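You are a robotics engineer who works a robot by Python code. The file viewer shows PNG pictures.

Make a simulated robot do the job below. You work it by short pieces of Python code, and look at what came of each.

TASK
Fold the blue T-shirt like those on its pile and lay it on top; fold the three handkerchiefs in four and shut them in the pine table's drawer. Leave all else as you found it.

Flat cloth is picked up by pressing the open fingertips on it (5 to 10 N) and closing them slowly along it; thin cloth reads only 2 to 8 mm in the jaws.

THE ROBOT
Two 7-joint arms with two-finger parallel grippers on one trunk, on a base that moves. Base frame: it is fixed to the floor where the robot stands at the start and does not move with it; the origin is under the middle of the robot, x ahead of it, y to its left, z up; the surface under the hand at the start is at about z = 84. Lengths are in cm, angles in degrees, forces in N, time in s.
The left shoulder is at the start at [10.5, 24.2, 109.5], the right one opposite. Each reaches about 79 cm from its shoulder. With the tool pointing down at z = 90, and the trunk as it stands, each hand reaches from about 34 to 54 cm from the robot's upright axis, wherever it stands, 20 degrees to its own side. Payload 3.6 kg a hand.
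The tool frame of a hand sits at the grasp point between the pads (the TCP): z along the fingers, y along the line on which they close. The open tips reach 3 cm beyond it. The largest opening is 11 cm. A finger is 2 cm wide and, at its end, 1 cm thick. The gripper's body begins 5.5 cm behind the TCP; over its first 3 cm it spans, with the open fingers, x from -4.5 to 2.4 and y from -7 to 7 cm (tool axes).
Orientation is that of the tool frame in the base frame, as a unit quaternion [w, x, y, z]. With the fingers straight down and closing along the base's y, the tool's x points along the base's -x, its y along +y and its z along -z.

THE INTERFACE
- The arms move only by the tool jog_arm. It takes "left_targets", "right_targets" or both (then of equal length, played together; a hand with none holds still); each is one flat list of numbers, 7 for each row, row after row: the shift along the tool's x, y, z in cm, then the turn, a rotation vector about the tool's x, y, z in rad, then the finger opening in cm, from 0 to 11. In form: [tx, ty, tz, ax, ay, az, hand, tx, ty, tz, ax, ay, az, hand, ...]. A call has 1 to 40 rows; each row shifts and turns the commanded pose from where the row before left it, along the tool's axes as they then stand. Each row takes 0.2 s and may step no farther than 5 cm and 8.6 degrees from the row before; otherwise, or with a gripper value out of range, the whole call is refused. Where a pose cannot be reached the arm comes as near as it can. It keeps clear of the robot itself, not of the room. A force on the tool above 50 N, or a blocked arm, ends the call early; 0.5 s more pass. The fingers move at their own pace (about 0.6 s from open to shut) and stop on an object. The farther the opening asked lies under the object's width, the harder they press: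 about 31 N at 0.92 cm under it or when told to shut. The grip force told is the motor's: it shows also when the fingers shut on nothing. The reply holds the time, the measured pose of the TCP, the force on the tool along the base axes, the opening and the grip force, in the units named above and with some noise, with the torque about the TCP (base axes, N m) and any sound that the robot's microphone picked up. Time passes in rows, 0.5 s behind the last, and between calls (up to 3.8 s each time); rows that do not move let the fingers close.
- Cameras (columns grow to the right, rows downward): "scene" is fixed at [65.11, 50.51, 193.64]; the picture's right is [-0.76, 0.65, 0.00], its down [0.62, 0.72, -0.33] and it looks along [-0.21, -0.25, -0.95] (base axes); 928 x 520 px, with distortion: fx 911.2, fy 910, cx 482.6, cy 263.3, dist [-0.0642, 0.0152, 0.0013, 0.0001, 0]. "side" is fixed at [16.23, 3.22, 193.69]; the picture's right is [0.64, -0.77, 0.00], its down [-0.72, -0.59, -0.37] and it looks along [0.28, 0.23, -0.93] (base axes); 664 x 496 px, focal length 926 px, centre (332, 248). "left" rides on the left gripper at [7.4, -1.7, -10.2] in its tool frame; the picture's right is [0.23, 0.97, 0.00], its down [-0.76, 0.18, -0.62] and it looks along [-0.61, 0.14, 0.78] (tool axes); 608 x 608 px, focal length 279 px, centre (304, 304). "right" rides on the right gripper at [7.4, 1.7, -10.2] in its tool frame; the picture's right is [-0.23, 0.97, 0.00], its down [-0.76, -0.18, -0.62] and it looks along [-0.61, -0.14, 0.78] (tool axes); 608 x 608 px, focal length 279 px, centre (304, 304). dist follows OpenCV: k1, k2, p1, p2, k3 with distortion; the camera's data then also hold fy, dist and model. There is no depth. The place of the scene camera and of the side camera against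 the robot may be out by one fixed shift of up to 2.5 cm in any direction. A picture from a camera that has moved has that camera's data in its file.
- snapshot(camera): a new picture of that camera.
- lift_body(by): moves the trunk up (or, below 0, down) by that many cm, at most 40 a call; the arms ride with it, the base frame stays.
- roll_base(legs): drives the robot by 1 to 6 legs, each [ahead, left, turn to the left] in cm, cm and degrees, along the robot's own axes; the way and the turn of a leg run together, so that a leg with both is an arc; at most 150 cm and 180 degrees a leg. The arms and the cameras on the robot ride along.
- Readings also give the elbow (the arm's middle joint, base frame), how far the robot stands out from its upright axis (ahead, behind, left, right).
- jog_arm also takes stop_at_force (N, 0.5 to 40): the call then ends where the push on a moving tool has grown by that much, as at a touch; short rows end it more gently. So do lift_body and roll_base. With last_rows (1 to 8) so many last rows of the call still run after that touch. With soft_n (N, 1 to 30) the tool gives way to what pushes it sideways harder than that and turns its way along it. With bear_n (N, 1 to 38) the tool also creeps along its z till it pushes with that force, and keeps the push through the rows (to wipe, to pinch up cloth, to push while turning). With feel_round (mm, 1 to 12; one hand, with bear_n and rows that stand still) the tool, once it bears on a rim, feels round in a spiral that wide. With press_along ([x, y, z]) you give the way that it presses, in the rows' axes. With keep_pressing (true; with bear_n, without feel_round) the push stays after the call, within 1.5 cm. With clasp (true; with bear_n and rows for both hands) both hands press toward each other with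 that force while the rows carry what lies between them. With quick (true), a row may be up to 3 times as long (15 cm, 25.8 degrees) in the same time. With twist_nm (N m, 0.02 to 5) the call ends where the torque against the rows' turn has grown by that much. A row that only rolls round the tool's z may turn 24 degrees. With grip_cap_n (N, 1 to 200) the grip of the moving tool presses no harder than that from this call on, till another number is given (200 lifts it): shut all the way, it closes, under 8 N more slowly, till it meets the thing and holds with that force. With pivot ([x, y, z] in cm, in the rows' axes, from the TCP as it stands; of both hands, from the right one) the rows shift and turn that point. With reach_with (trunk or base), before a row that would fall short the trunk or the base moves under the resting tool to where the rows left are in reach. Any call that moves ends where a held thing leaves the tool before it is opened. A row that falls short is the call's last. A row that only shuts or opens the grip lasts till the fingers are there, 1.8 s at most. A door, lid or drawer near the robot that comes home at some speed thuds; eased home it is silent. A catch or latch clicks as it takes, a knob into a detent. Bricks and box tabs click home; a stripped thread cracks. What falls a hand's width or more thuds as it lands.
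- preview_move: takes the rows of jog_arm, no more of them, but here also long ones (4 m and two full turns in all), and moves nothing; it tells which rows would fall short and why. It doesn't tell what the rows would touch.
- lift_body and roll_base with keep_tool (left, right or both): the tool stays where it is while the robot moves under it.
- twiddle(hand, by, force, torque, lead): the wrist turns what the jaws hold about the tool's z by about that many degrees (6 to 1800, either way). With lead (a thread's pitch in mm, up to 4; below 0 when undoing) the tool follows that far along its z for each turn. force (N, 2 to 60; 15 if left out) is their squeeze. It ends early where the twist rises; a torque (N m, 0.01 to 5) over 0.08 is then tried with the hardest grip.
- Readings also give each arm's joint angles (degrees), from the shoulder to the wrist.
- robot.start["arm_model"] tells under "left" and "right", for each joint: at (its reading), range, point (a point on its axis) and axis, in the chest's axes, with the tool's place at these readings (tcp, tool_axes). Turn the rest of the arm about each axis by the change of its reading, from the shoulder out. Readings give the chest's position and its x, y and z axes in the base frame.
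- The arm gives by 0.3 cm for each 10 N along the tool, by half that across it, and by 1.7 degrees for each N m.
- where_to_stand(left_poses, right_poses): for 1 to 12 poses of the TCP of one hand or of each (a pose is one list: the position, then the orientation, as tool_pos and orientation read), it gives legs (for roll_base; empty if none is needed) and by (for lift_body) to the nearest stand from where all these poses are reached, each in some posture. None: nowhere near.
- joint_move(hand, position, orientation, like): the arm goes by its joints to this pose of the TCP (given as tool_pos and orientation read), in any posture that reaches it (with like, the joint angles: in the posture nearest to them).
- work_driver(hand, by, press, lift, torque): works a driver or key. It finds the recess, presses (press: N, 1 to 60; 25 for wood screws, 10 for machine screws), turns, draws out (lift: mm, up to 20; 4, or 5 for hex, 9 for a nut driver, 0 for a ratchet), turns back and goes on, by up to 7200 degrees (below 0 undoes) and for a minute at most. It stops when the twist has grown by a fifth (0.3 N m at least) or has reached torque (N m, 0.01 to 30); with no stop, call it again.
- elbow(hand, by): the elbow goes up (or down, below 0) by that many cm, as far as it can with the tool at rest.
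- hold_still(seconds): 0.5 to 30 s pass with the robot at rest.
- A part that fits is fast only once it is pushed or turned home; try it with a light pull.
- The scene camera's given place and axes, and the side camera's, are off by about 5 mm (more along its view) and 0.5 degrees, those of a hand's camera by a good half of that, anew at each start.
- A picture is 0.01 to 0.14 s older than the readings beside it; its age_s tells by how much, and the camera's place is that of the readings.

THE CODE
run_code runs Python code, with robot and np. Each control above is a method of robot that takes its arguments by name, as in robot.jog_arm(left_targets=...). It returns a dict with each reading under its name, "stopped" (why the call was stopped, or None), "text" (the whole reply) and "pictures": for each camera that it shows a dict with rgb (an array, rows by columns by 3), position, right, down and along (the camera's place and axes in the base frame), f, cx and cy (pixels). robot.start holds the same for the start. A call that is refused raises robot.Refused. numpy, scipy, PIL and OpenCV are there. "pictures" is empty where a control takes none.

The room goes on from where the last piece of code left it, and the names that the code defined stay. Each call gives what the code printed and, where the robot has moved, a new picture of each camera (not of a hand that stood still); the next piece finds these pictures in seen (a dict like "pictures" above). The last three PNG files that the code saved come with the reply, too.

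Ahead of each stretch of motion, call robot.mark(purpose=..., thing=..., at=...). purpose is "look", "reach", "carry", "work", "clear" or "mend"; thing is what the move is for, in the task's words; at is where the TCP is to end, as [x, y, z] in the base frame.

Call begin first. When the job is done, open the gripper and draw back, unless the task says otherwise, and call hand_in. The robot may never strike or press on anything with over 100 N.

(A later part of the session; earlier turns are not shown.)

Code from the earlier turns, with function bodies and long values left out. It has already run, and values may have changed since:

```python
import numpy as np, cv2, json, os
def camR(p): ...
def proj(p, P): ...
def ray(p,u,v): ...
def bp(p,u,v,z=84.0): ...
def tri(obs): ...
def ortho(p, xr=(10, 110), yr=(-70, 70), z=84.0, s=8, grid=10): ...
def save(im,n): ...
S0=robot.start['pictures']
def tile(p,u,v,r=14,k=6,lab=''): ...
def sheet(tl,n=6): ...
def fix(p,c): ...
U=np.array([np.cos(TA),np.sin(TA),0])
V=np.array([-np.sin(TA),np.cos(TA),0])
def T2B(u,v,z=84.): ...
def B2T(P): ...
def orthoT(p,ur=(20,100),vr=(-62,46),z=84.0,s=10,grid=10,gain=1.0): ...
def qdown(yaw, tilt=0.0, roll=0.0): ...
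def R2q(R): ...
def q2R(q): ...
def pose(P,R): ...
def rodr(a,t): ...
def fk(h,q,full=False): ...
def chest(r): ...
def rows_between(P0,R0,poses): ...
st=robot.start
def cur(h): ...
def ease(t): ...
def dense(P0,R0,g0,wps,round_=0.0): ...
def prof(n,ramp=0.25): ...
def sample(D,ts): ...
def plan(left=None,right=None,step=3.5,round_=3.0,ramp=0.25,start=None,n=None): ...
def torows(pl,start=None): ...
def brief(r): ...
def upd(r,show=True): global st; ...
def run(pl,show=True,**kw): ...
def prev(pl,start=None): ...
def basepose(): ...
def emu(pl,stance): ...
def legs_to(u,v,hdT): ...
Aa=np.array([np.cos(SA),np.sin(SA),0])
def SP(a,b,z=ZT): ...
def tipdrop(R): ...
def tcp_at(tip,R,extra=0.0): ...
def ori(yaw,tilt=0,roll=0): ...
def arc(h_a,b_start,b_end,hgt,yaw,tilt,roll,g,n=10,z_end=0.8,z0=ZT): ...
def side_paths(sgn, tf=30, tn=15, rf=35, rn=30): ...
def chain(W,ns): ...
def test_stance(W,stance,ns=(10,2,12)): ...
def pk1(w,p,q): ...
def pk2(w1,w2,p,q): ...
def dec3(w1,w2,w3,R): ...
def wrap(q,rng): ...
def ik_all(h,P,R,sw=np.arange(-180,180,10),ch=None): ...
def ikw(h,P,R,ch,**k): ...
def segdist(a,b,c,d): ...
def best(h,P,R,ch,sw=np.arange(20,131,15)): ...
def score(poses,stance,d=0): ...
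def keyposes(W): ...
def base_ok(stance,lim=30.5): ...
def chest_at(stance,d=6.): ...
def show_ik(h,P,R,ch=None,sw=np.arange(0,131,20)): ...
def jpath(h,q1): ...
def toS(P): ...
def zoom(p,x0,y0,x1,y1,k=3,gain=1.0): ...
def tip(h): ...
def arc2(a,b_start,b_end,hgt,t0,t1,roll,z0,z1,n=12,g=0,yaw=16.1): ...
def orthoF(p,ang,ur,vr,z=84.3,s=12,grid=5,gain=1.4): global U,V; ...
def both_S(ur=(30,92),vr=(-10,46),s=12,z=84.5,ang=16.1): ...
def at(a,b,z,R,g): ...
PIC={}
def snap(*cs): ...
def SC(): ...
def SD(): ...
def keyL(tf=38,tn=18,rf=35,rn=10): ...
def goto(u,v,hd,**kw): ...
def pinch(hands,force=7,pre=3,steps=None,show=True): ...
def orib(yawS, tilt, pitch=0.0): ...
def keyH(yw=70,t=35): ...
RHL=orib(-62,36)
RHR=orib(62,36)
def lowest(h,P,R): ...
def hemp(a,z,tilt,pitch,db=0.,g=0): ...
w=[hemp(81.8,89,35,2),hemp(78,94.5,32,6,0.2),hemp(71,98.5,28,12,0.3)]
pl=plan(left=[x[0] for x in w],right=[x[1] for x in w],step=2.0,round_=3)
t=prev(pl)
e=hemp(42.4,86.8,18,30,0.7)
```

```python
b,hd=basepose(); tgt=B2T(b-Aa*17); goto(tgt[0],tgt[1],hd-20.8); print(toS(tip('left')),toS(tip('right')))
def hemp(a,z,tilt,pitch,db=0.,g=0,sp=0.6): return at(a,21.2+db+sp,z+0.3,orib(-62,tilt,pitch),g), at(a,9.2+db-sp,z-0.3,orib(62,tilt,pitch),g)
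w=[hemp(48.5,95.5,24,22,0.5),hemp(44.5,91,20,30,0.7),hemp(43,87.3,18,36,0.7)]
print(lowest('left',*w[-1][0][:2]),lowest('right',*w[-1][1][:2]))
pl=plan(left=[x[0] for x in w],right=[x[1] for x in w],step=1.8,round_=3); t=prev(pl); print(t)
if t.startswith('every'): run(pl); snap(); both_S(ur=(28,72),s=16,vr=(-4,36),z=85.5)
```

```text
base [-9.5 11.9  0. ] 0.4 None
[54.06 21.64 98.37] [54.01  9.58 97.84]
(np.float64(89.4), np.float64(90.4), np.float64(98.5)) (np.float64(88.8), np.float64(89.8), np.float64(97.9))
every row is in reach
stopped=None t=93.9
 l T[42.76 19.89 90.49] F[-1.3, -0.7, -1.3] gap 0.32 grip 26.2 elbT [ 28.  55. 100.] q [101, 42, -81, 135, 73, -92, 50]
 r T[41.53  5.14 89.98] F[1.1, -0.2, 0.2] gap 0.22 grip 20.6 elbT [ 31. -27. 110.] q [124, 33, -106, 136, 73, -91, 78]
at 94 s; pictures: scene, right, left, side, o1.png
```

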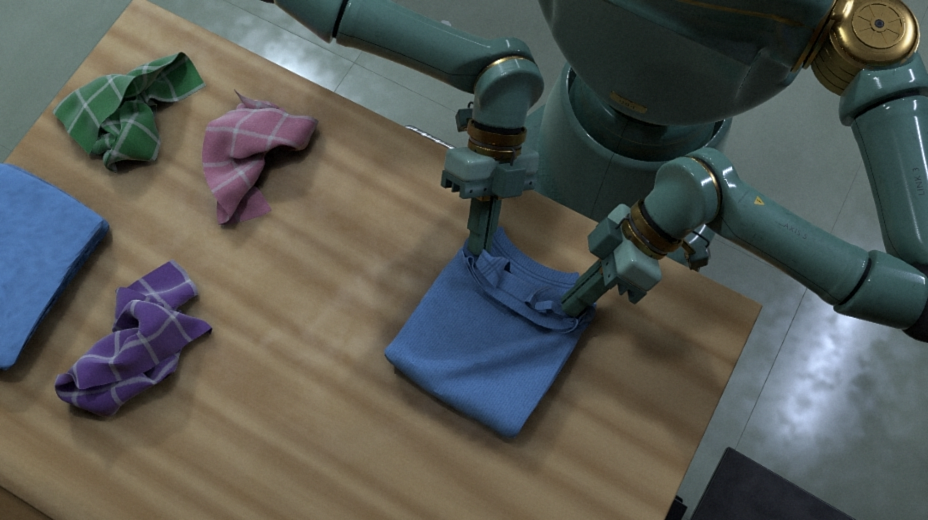

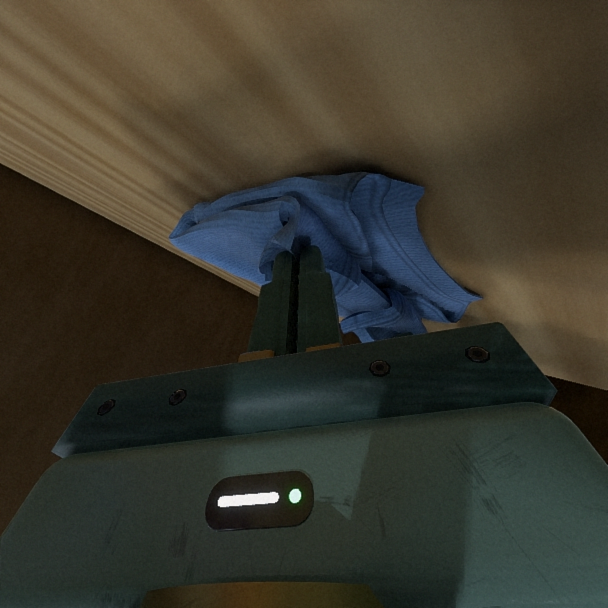

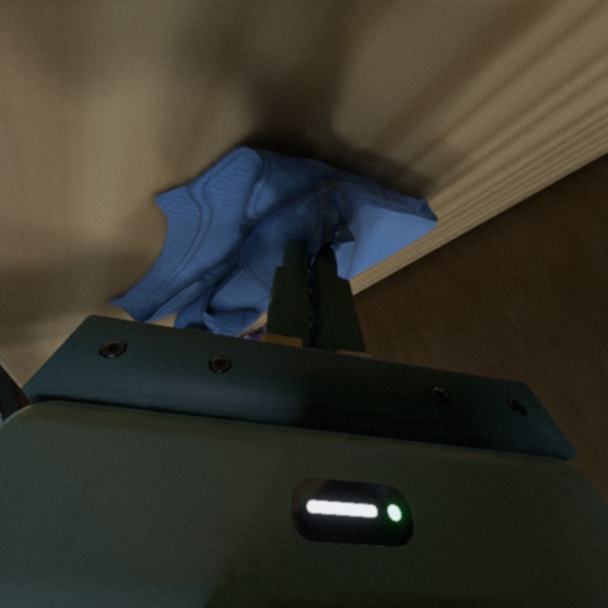

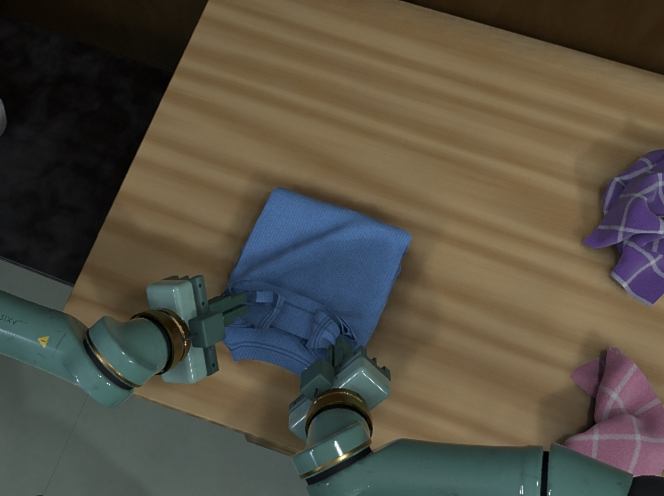

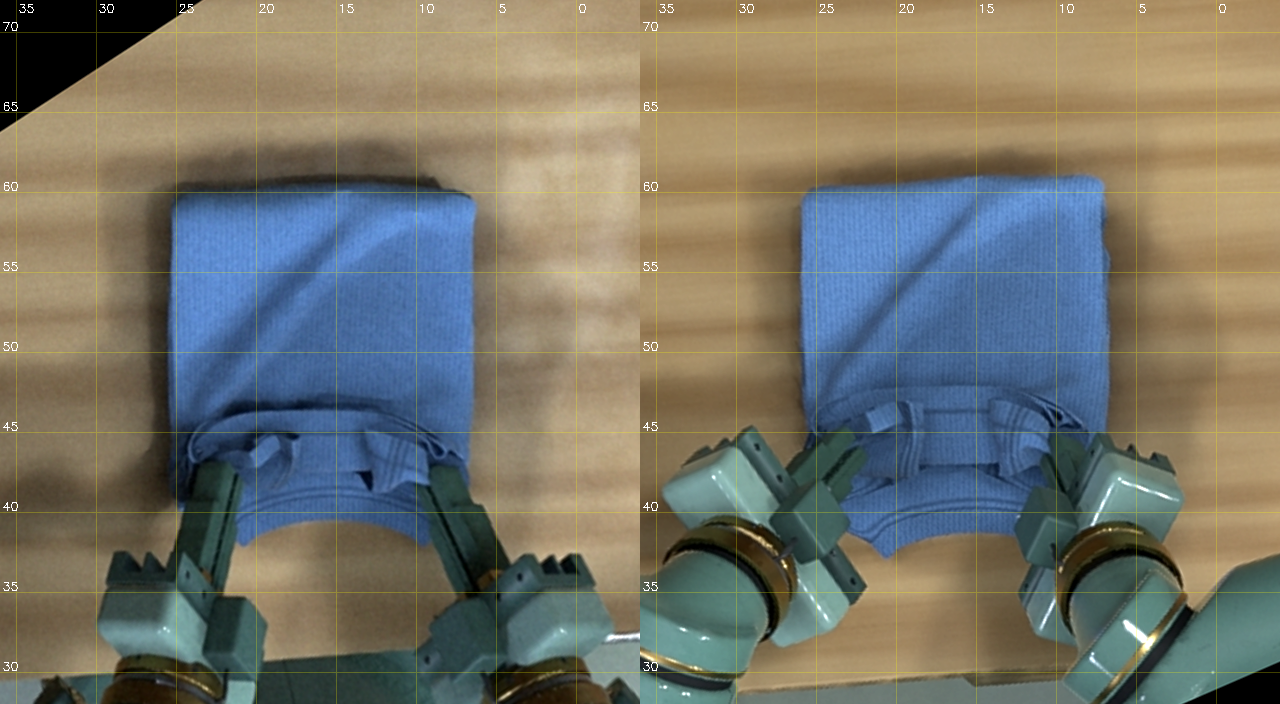

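```python
def hp(a,z,yaw,tilt,pitch,g,half=6.0,bc=16.0): return at(a,bc+half,z+0.25,orib(-yaw,tilt,pitch),g), at(a,bc-half,z-0.25,orib(yaw,tilt,pitch),g)
def seq(ws,ns,round_=1.0):
    out={'left':[],'right':[]}; s=None
    for w,n in zip(ws,ns):
        pl=plan(left=[x[0] for x in w],right=[x[1] for x in w],n=n,round_=round_,start=s,ramp=0.15)
        for h in out: out[h]+=pl[h]
        s={h:out[h][-1] for h in out}
    return out
pl=seq([[hp(43,87.4,62,18,34,2.5,6.6,15.9)],[hp(43.3,88.0,70,18,20,6,6.2),hp(43.8,87.9,80,20,4,10.5,5.2)],[hp(43.8,86.7,80,20,2,10.5,5.2)],[hp(38,86.3,80,20,2,5,5.2),hp(34.5,86.2,80,20,2,3,5.2),hp(34,91,80,20,2,4,6)]],[2,7,2,12])
t=prev(pl); print(t)
robot.mark(purpose='clear',thing='blue T-shirt',at=[float(x) for x in pl['left'][-1][0]])
if t.startswith('every'): run(pl); snap(); both_S(ur=(28,72),s=16,vr=(-4,36),z=85.5)
```

```text
every row is in reach
stopped=None t=100.2
 l T[35.48 20.19 94.38] F[-0.7, -0.8, -0.8] gap 3.88 grip 0.1 elbT [ 29.  54. 107.] q [115, 41, -79, 124, 130, -95, 28]
 r T[34.34  6.2  93.77] F[-0.1, 0.3, 0.7] gap 4.03 grip 0.1 elbT [ 29. -29. 113.] q [130, 37, -96, 128, 124, -78, 37]
at 100 s; pictures: scene, right, left, side, o1.png
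```

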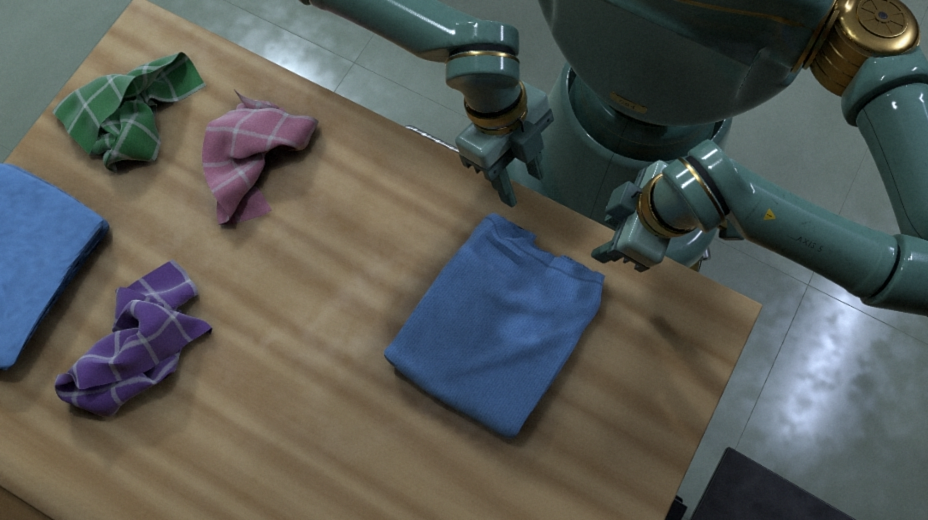

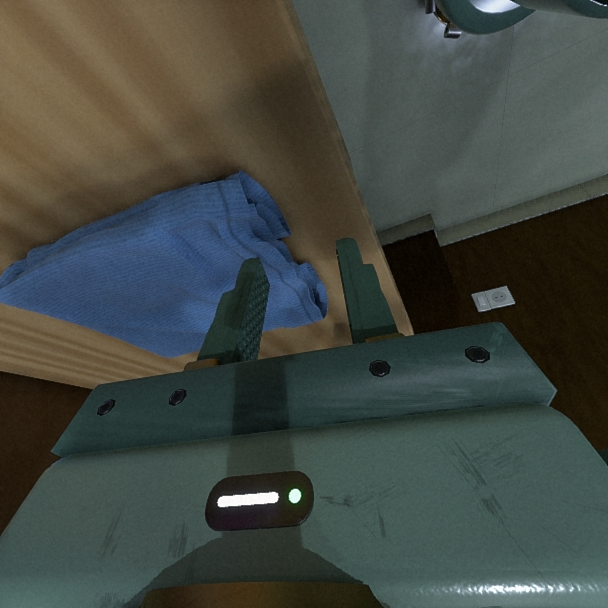

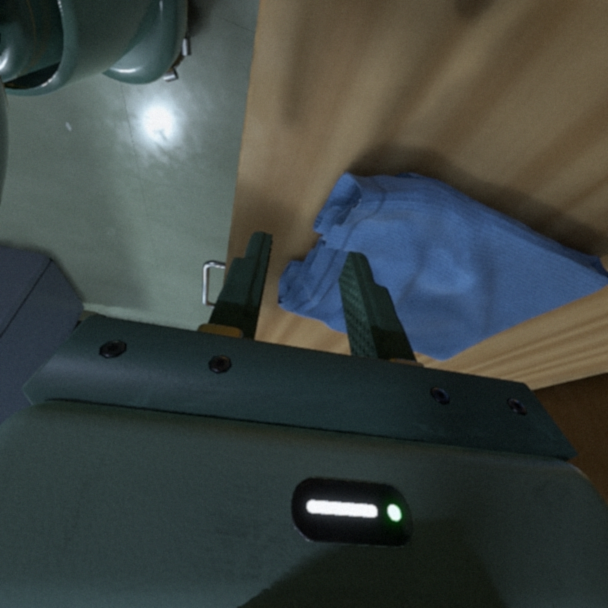

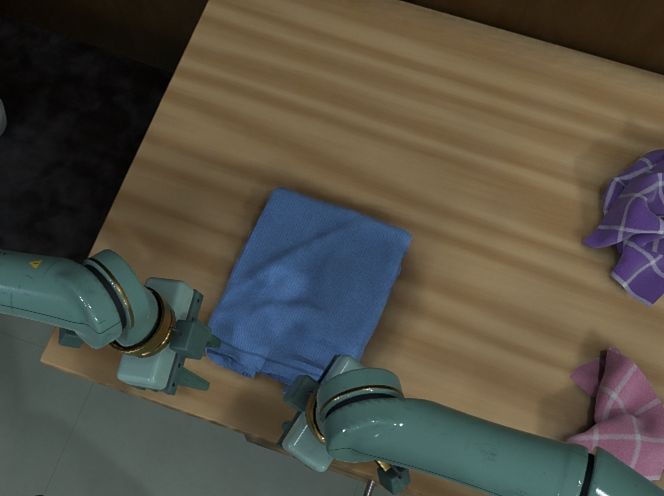

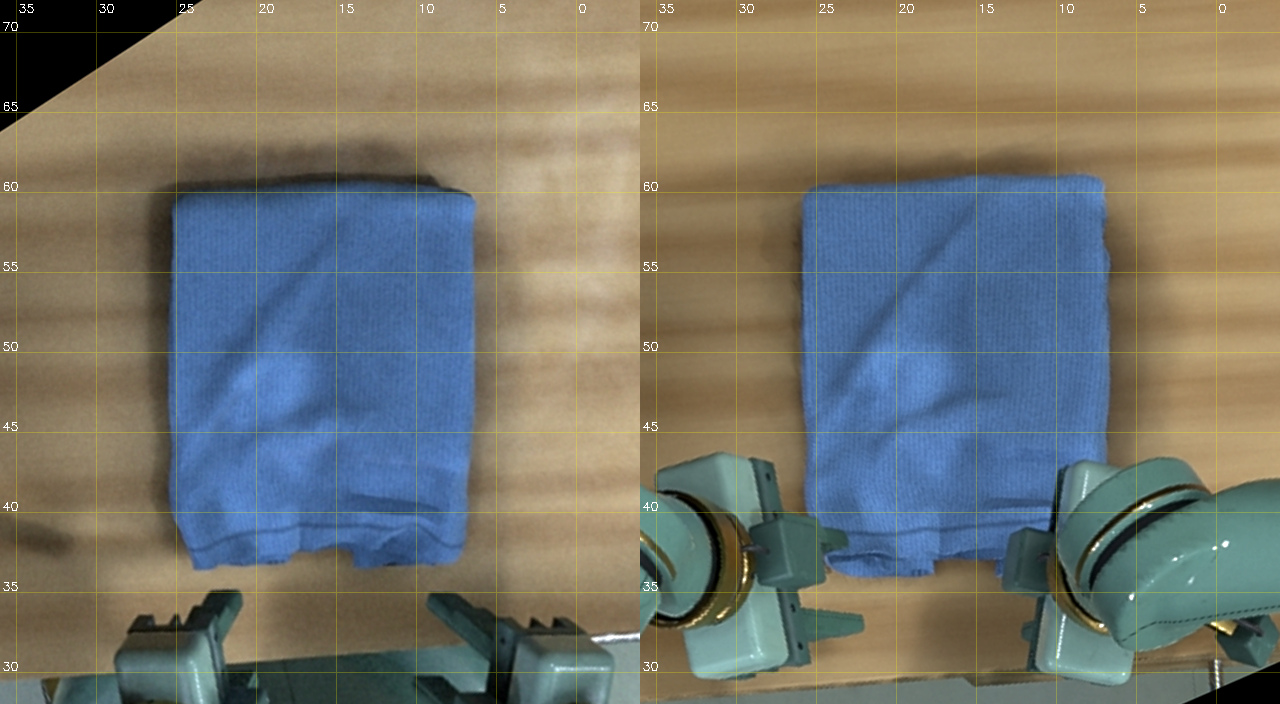

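```python
snap('left','right'); L1=PIC['left']
save(zoom(L1,0,200,260,440,4,1.8),'o2.png')
for uv in ((84,305),(82,322),(50,255),(0,247),(100,312),(190,325)):
    print(uv,[B2T(bp(L1,*uv,z)).round(0).tolist() for z in (0,40,70)])
save(orthoT(L1,ur=(-80,60),vr=(-220,30),z=0,s=4,grid=20,gain=1.5),'o3.png')
```

```text
(84, 305) [[-76.0, -196.0, -0.0], [-33.0, -107.0, 40.0], [-1.0, -40.0, 70.0]]
(82, 322) [[-88.0, -232.0, 0.0], [-41.0, -128.0, 40.0], [-5.0, -51.0, 70.0]]
(50, 255) [[-75.0, -135.0, 0.0], [-33.0, -69.0, 40.0], [-1.0, -21.0, 70.0]]
(0, 247) [[-100.0, -137.0, 0.0], [-48.0, -71.0, 40.0], [-9.0, -21.0, 70.0]]
(100, 312) [[-67.0, -204.0, 0.0], [-28.0, -112.0, 40.0], [2.0, -42.0, 70.0]]
(190, 325) [[1.0, -199.0, -0.0], [13.0, -109.0, 40.0], [23.0, -41.0, 70.0]]
at 100 s; pictures: o2.png, o3.png
```

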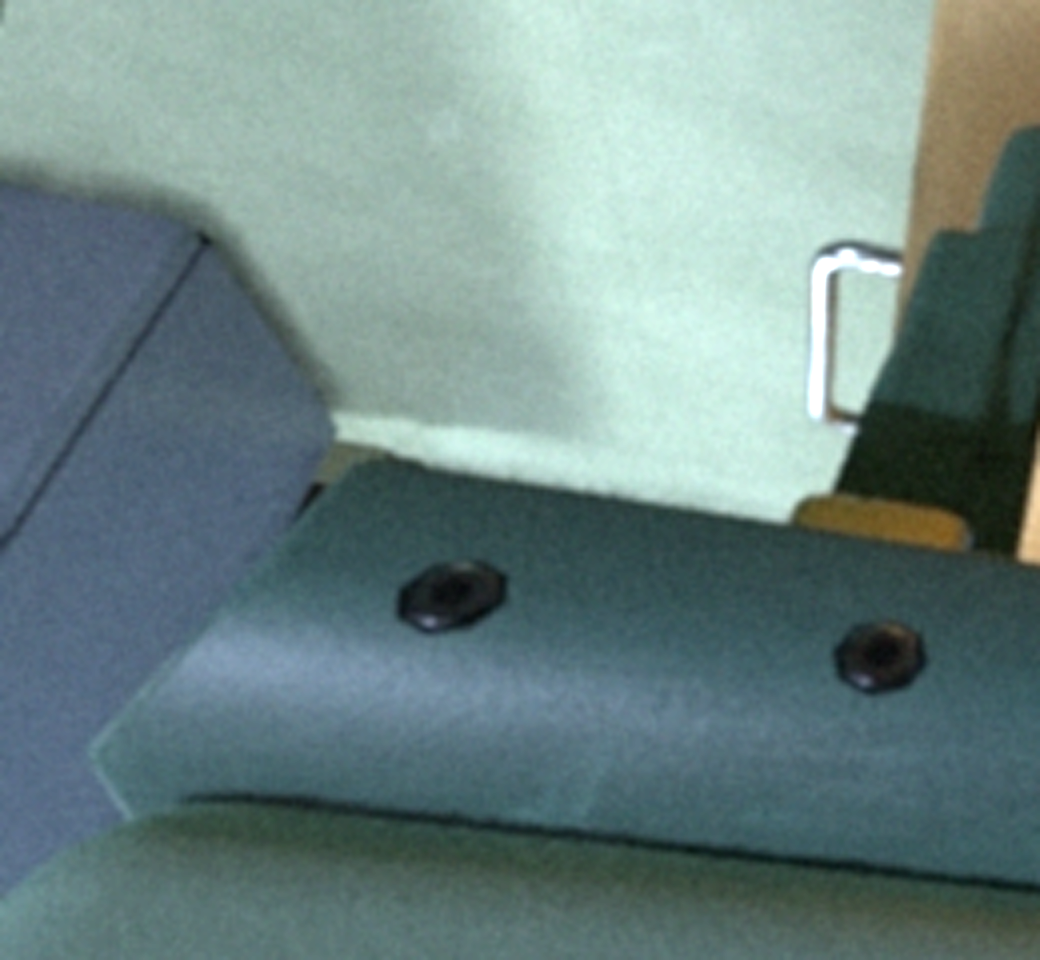

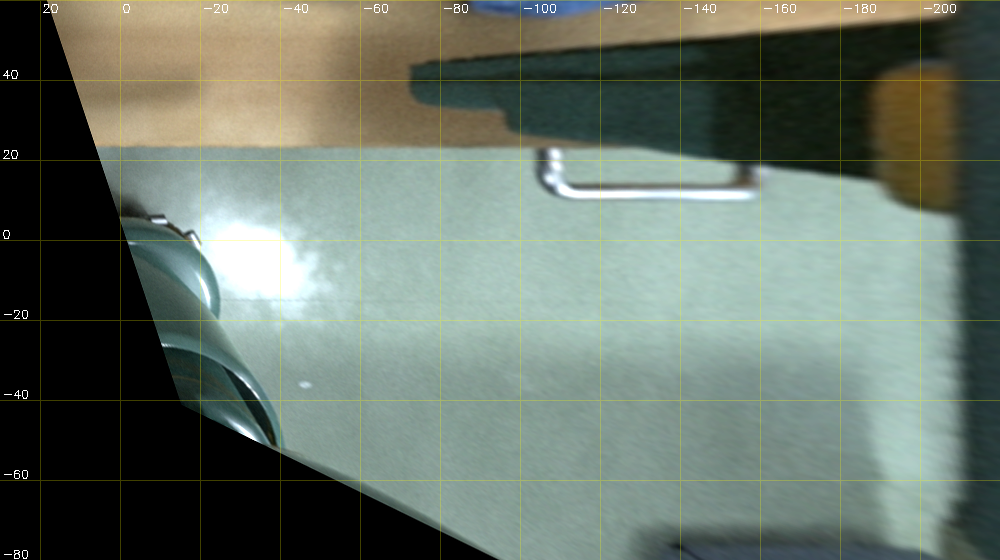

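```python
robot.mark(purpose='reach',thing='folded blue T-shirt',at=[float(x) for x in SP(59,22,87)])
pl=seq([[hp(46,93,80,21,1,4.5,6,16),hp(58.8,90,82,22,0,4.6,6.0,16)]],[10],round_=5); t=prev(pl); print(t)
e=seq([[hp(58.9,84.6,82,22,0,4.6,6,16)]],[3]); print(prev({h:pl[h]+e[h][-1:] for h in pl}))
if t.startswith('every'): run(pl)
```

```text
every row is in reach
every row is in reach
stopped=None t=102.7
 l T[60.33 18.3  93.42] F[-0.9, -0.5, -0.7] gap 4.48 grip 0.1 elbT [ 35.  39. 105.] q [110, 10, -74, 44, 132, -108, -16]
 r T[59.2   4.15 92.76] F[-0.4, 0.1, 1.0] gap 4.63 grip 0.0 elbT [ 34. -19. 107.] q [116, 19, -90, 59, 136, -94, -9]
at 103 s; pictures: scene, right, left, side
```

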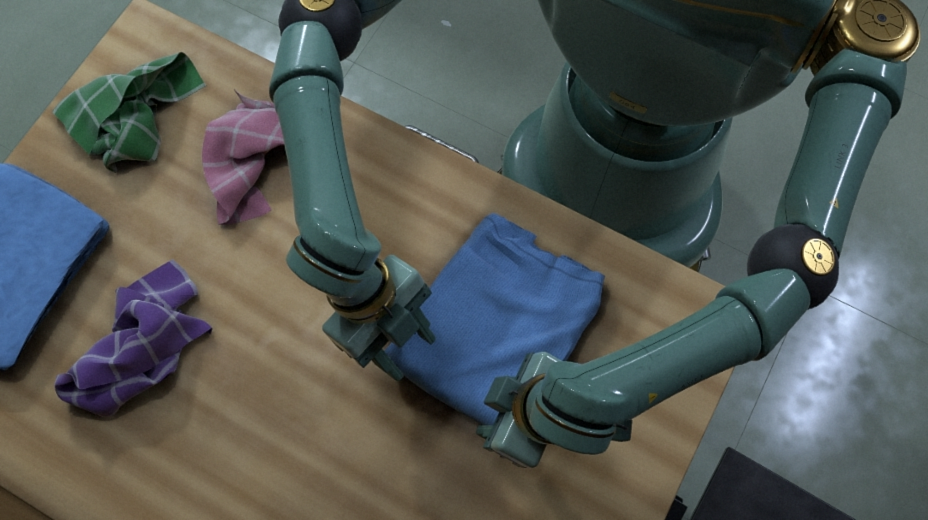

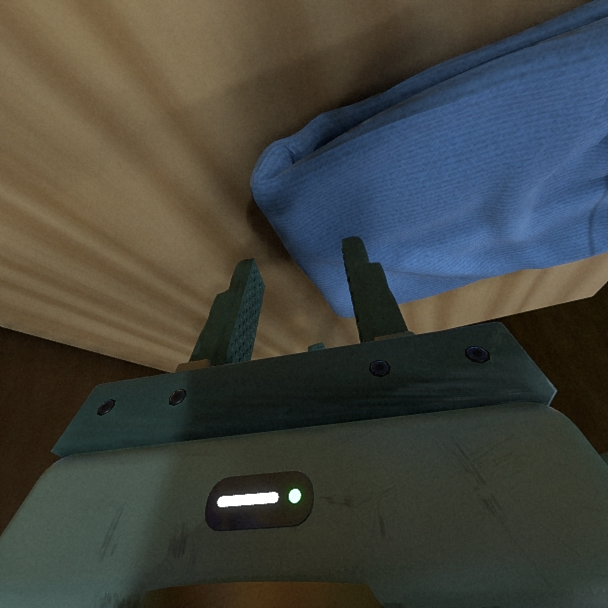

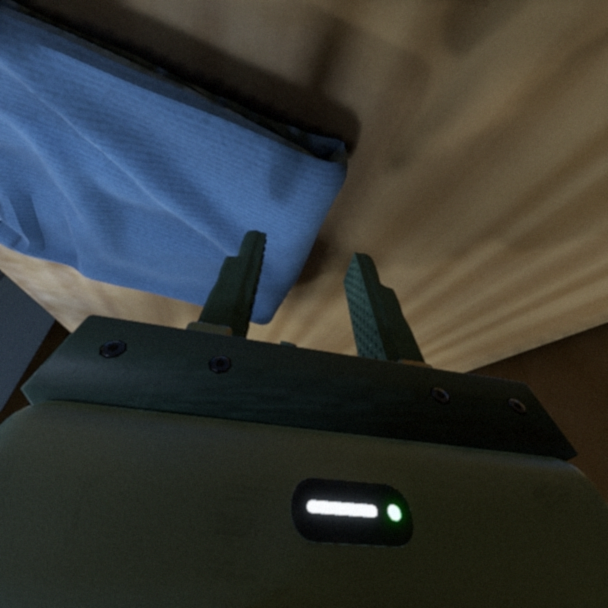

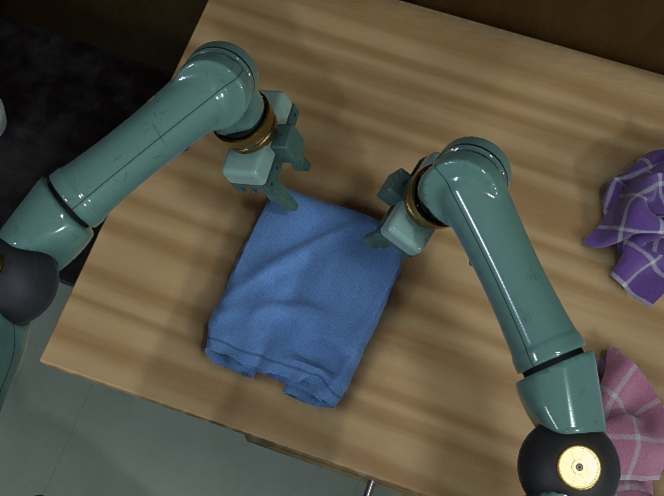

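```python
print(toS(tri([(seen['left'],345,175),(seen['right'],346,317)])[0]),toS(tri([(seen['left'],264,322),(seen['right'],252,188)])[0]))
pl=seq([[hp(58.7,84.9,82,22,0,5.0,6.3,16)]],[5]); run(pl,stop_at_force=6); pinch(['left','right'],7); print(toS(tip('left')),toS(tip('right')))
robot.mark(purpose='carry',thing='folded blue T-shirt',at=[float(x) for x in T2B(62,-40,91)])
pl=seq([[hp(58,93,82,22,3,0,6.5,16)]],[6]); run(pl); snap()
```

```text
[59.56 25.08 86.54] [59.9   6.62 87.41]
stopped=None t=105.3
 l T[60.25 18.4  88.37] F[-0.5, -0.6, 1.4] gap 5.07 grip 0.0 elbT [ 35.  39. 102.] q [105, 11, -74, 47, 127, -103, -20]
 r T[59.13  3.69 87.85] F[-0.3, -0.2, 1.8] gap 4.93 grip 0.5 elbT [ 34. -20. 105.] q [111, 20, -92, 62, 132, -87, -12]
stopped=None t=108.5
 l T[60.14 18.42 88.09] F[-2.3, -2.0, 7.2] gap 0.78 grip 28.2 elbT [ 35.  39. 102.] q [104, 11, -74, 48, 126, -102, -20]
 r T[59.02  3.83 87.6 ] F[-0.4, 1.2, 7.3] gap 0.77 grip 27.0 elbT [ 34. -20. 105.] q [111, 20, -92, 62, 131, -86, -12]
[58.59 22.16 85.01] [58.68  9.78 84.51]
stopped=None t=110.4
 l T[59.6  18.71 96.12] F[-0.5, -3.7, -0.8] gap 0.76 grip 26.7 elbT [ 34.  40. 106.] q [111, 13, -72, 51, 131, -109, -13]
 r T[58.28  3.59 95.61] F[-1.0, 2.5, 0.3] gap 0.76 grip 26.8 elbT [ 33. -21. 109.] q [119, 22, -90, 65, 135, -94, -6]
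at 110 s; pictures: scene, right, left, side
```

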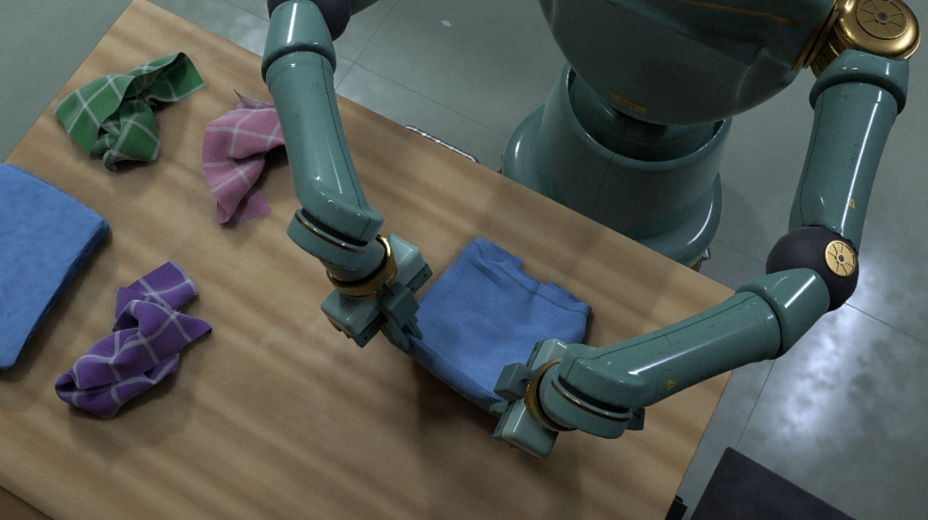

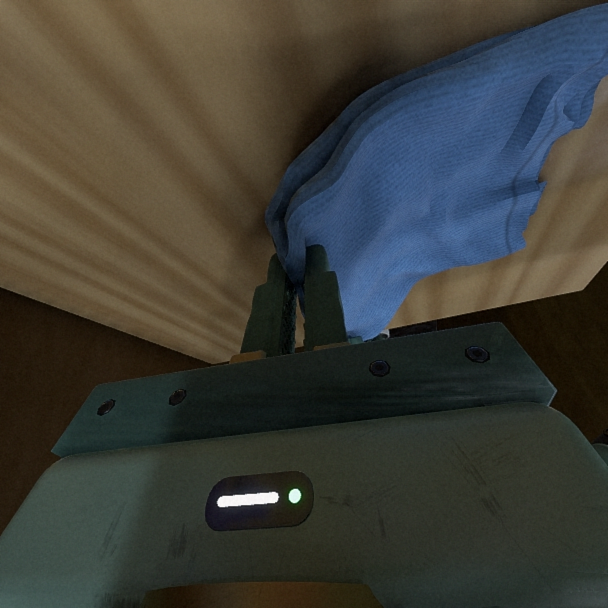

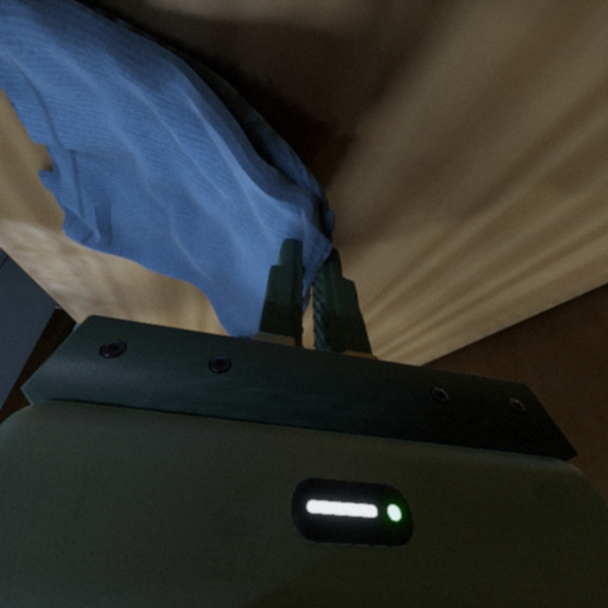

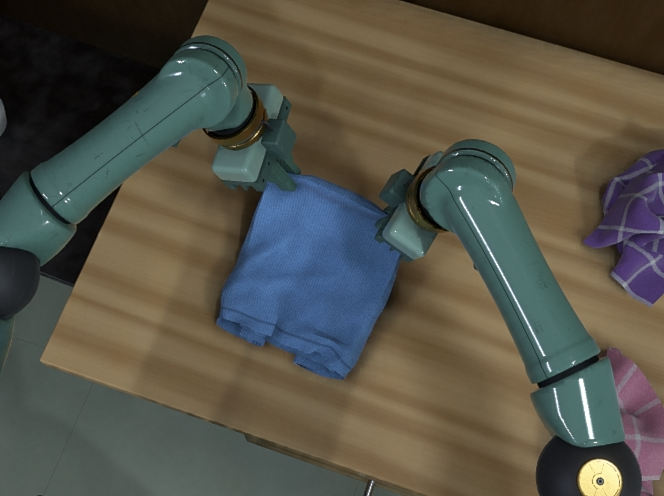

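```python
print(sorted(os.listdir('pics'))[:12])
def handcam(h,P,R):
    p0=S0[h]; P0=np.array(robot.start[h+'_tool_pos']); R0=q2R(robot.start[h+'_orientation']); M=R@R0.T
    return dict(position=P+M@(p0['position']-P0),right=M@p0['right'],down=M@p0['down'],along=M@p0['along'],f=p0['f'],cx=304.,cy=304.)
c=handcam('right',T2B(47.33,-13.43,91.02),ori(16.1,18))
for uv in ((22,411-3),(22,394-3),(137,370-3),(60,393-3),(40,419-3)):
    d=ray(c,*uv); t=(62.5-c['position']@U)/(d@U); print(uv,B2T(c['position']+d*t).round(1))
def oriT(yaw,tilt,pitch=0.): return rodr(V,-np.radians(pitch))@ori(20.8+yaw,tilt)
def atT(u,v,z,R,g): return (tcp_at(T2B(u,v,z),R),R,g)
def hpT(u,vc,z,yaw,tilt,pitch,g,half=6.25): return atT(u,vc+half,z+0.25,oriT(-yaw,tilt,pitch),g), atT(u,vc-half,z-0.25,oriT(yaw,tilt,pitch),g)
VP=-46.8; stance=(4,-44,0)
keys=[hpT(86,VP,108,82,18,42,0),hpT(78,VP,101,82,18,42,0),hpT(70,VP,93,82,18,40,0),hpT(63.5,VP,88.6,82,18,38,0),hpT(57,VP,90,82,18,38,0)]
for stn in ((4,-44,0),(0,-46,0),(6,-46,0),(3,-46,0)):
    print(stn,base_ok(stn),[score([{'left':k[0][:2],'right':k[1][:2]}],stn,6) for k in keys])
print([lowest('right',*k[1][:2]) for k in keys])
```

```text
['000_left.json', '000_left.png', '000_right.json', '000_right.png', '000_scene.json', '000_scene.png', '000_side.json', '000_side.png', '001_left.json', '001_left.png', '001_right.json', '001_right.png']
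(22, 408) [ 62.5 -56.4  87. ]
(22, 391) [ 62.5 -58.1  84.5]
(137, 367) [ 62.5 -39.1  84.6]
(60, 390) [ 62.5 -50.8  85.5]
(40, 416) [ 62.5 -52.4  88.5]
(4, -44, 0) True [(np.float64(22.0), np.float64(14.3)), (np.float64(33.0), np.float64(14.3)), (np.float64(33.7), np.float64(14.3)), (np.float64(21.4), np.float64(14.3)), (np.float64(7.8), np.float64(14.3))]
(0, -46, 0) True [(-1, -1), (np.float64(37.3), np.float64(14.3)), (np.float64(36.0), np.float64(14.3)), (np.float64(31.8), np.float64(14.3)), (np.float64(17.5), np.float64(14.3))]
(6, -46, 0) True [(np.float64(32.3), np.float64(14.3)), (np.float64(33.3), np.float64(14.3)), (np.float64(32.7), np.float64(14.3)), (np.float64(18.3), np.float64(14.3)), (np.float64(5.3), np.float64(14.3))]
(3, -46, 0) True [(np.float64(12.8), np.float64(14.3)), (np.float64(35.2), np.float64(14.3)), (np.float64(36.2), np.float64(14.3)), (np.float64(24.9), np.float64(14.3)), (np.float64(11.2), np.float64(14.3))]
[(np.float64(109.0), np.float64(111.7), np.float64(118.5)), (np.float64(102.0), np.float64(104.7), np.float64(111.5)), (np.float64(94.3), np.float64(97.0), np.float64(104.0)), (np.float64(90.3), np.float64(92.9), np.float64(100.1)), (np.float64(91.7), np.float64(94.3), np.float64(101.5))]
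at 110 s; pictures: none, as the robot has not moved
```

```python
pl=seq([[hpT(58,11.3,104,82,20,14,0),hpT(59,11,116,82,18,30,0)]],[14],round_=4); t=prev(pl); print(t)
if t.startswith('every'):
    run(pl); snap('scene','side','left','right')
    save(np.hstack([PIC['left']['rgb'],PIC['right']['rgb']]),'o1.png')
```

```text
every row is in reach
stopped=None t=113.6
 l T[ 57.37  18.16 119.32] F[-1.2, -1.2, -1.7] gap 0.74 grip 26.5 elbT [ 31.  41. 118.] q [134, 13, -70, 58, 123, -110, -4]
 r T[ 57.43   3.78 118.8 ] F[0.1, 0.3, -0.4] gap 0.73 grip 26.2 elbT [ 29. -19. 120.] q [141, 19, -85, 62, 131, -99, -8]
at 114 s; pictures: scene, right, left, side, o1.png
```

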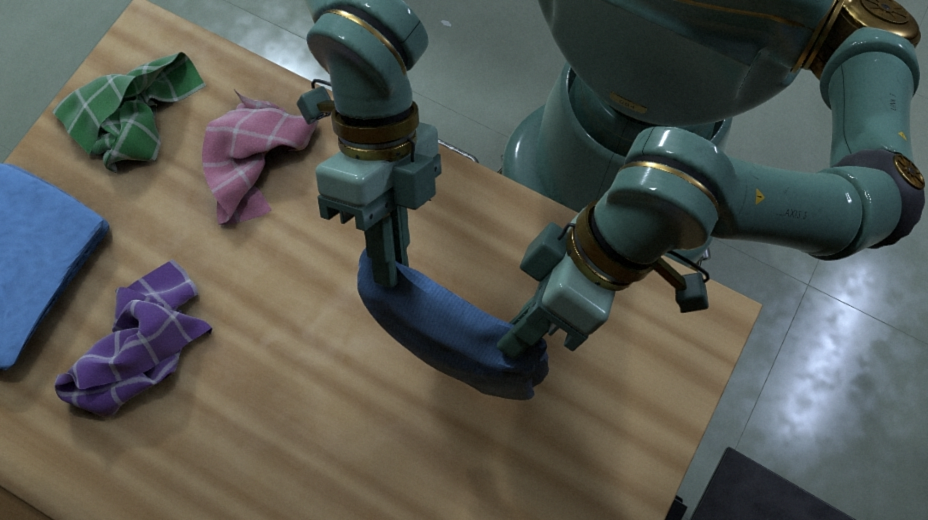

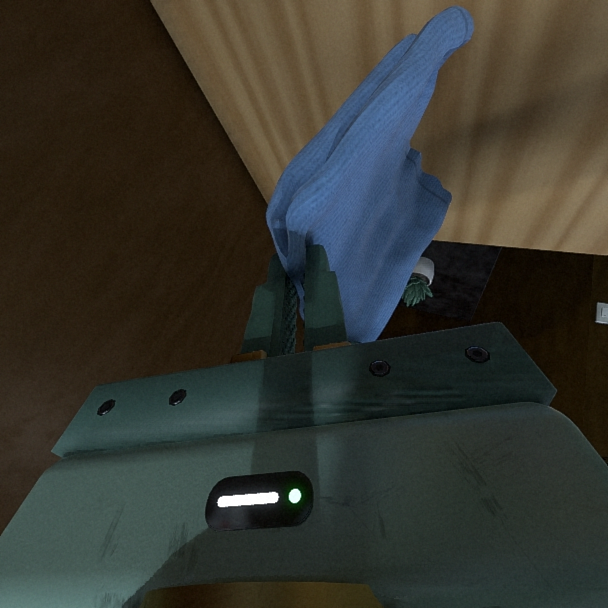

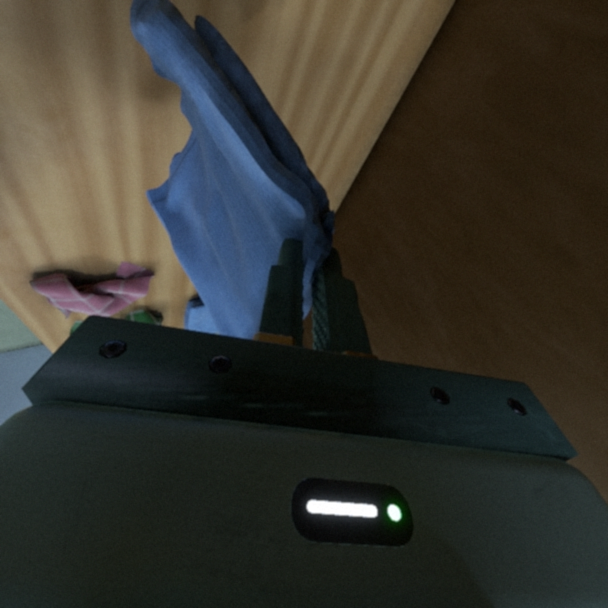

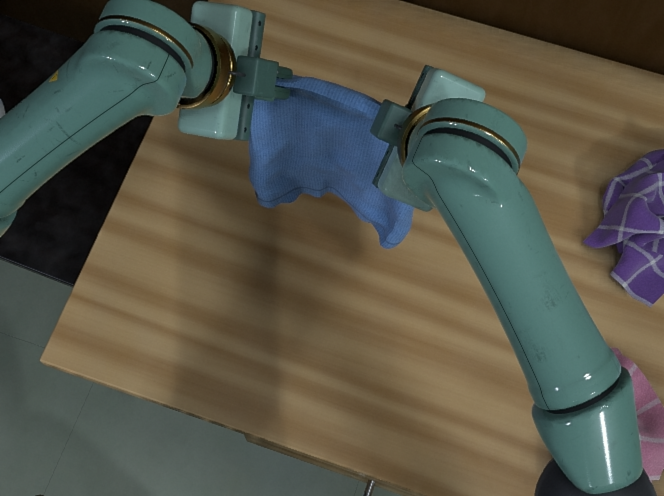

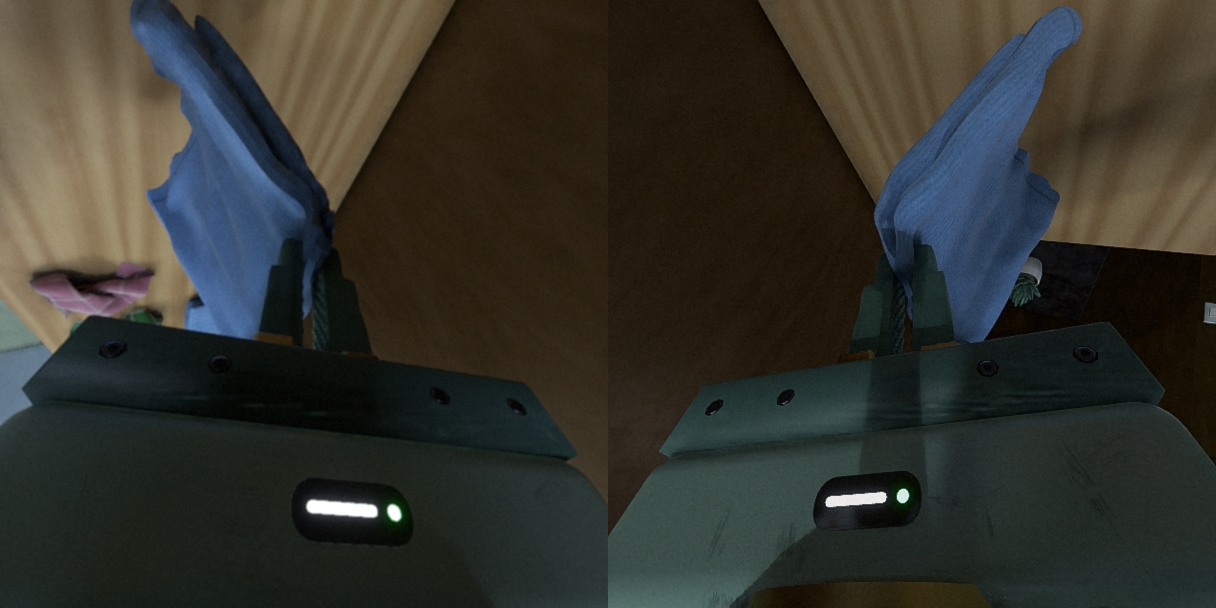

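```python
for o in ([(PIC['left'],140,5),(SD(),262,205),(PIC['right'],451,196)],[(PIC['right'],462,10),(PIC['left'],148,191),(SD(),391,248)]):
    X,res=tri(o); print(B2T(X).round(1),np.round(res,1))
print(B2T(tip('left')),B2T(tip('right')))
goto(4.5,-45.5,0); print(B2T(tip('left')),B2T(tip('right')))
```

```text
[55.3 19.3 94.9] [0.1 0.1 0.1]
[55.   3.2 94.8] [0.7 0.6 0.2]
[ 58.91069786  17.25717328 116.20064675] [ 58.97004981   4.709806   115.68343562]
base [  4.2 -45.5   0. ] -0.2 None
[ 72.49874917 -40.89723019 116.17950663] [ 72.38748391 -53.4799913  115.67367667]
at 118 s; pictures: scene, right, left, side
```

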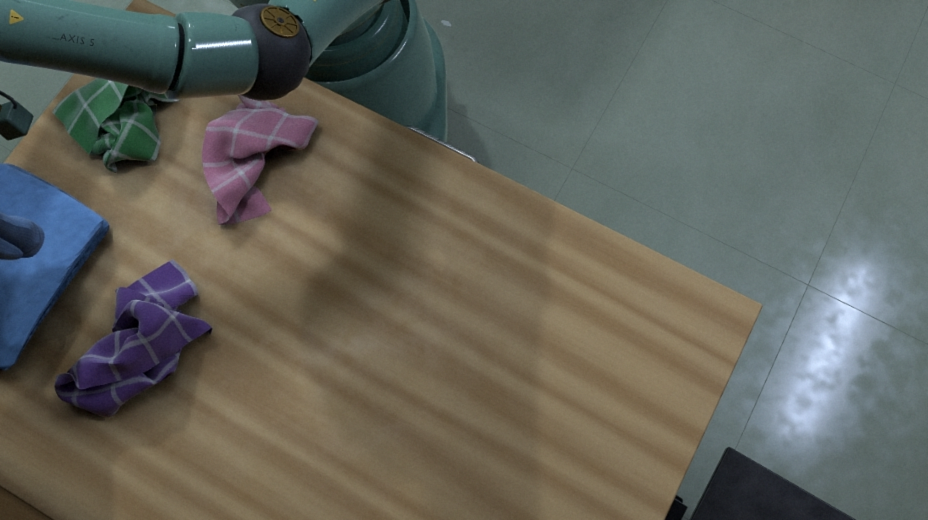

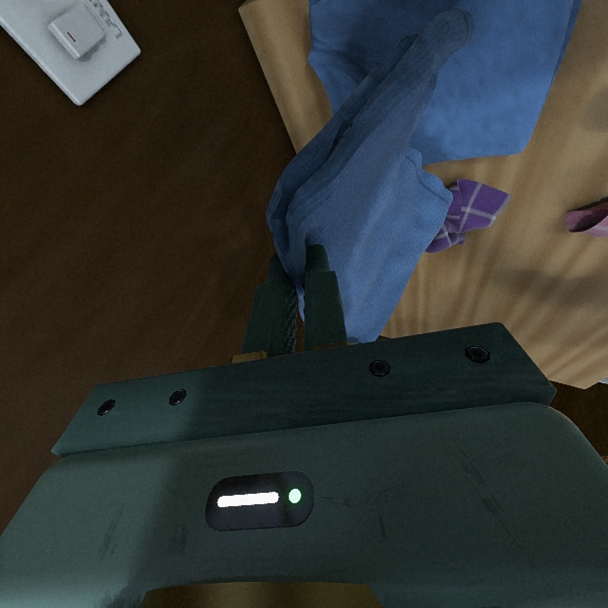

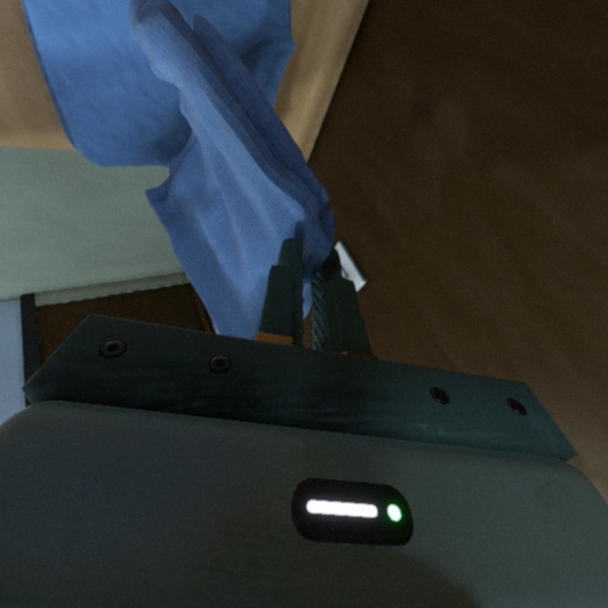

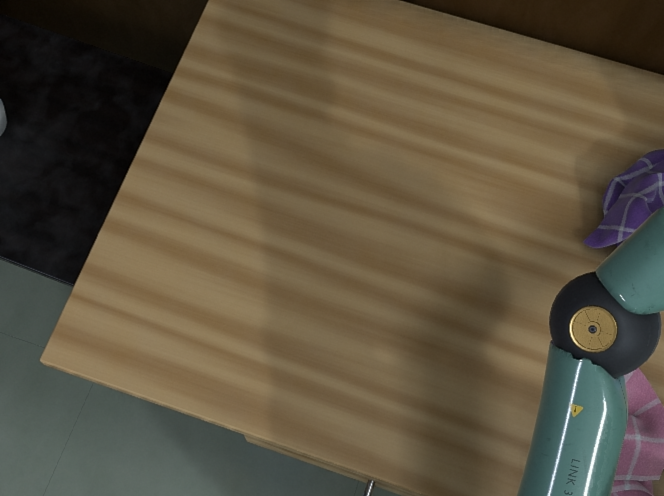

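```python
snap('scene','left','right')
X,res=tri([(PIC['right'],80,104),(PIC['left'],338,243)]); print('switch corner',B2T(X).round(1),res)
X,res=tri([(PIC['right'],141,53),(PIC['left'],366,283)]); print('switch corner2',B2T(X).round(1),res)
X,res=tri([(PIC['right'],522,151),(SC(),104,221)]); print('pile near-left top',B2T(X).round(1),res)
save(np.hstack([orthoT(PIC[c],(55,100),(-64,-30),87.6,15,5,1.4) for c in ('left','right','scene')]),'o1.png')
```

```text
switch corner [ 95.1 -60.1 105.1] [np.float64(3.6276568671663223), np.float64(3.627656867166308)]
switch corner2 [ 93.  -60.7 106.9] [np.float64(3.6656319193107914), np.float64(3.6656319193108)]
pile near-left top [ 62.8 -38.3  86.9] [np.float64(0.31317469481670873), np.float64(0.31317469481668153)]
at 119 s; pictures: o1.png
```

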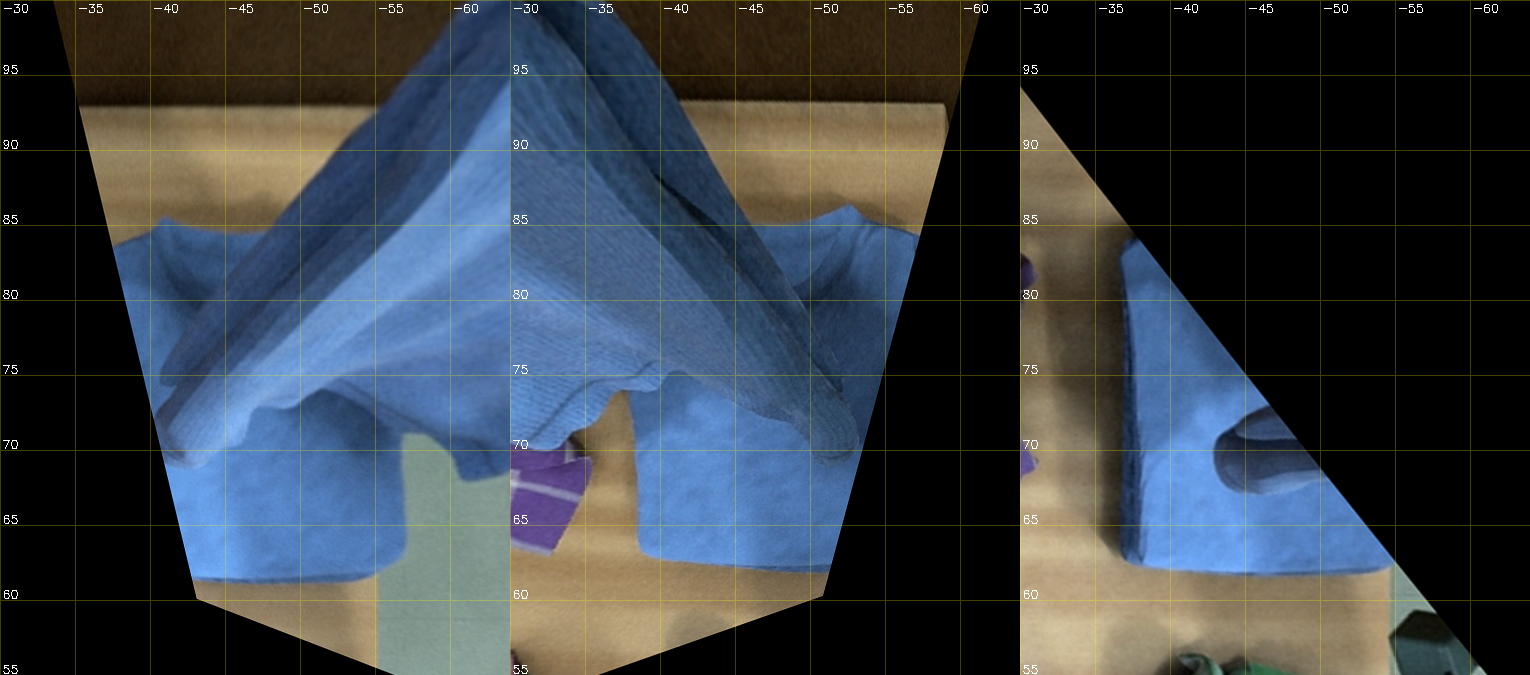

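```python
VP=-47.2
robot.mark(purpose='carry',thing='folded blue T-shirt',at=[float(x) for x in T2B(62,-41,91)])
pl=seq([[hpT(82,VP,114,82,18,42,0),hpT(88.3,VP,110,82,18,52,0)],[hpT(87.6,VP,108,82,18,52,0),hpT(85,VP,107,82,18,50,0),hpT(79,VP,103.8,82,18,47,0),hpT(74,VP,99.8,82,18,44,0)]],[12,13],round_=2); t=prev(pl); print(t)
if t.startswith('every'): run(pl)
```

```text
every row is in reach
stopped=None t=124.6
 l T[ 71.91 -40.03 102.87] F[-0.9, -1.0, -1.5] gap 0.73 grip 25.8 elbT [ 46.  -9. 108.] q [116, 28, -78, 95, 87, -82, 5]
 r T[ 71.91 -54.36 102.32] F[0.8, -0.2, -0.1] gap 0.71 grip 25.2 elbT [ 43. -84. 112.] q [127, 33, -95, 96, 91, -67, 1]
at 125 s; pictures: scene, right, left, side
```

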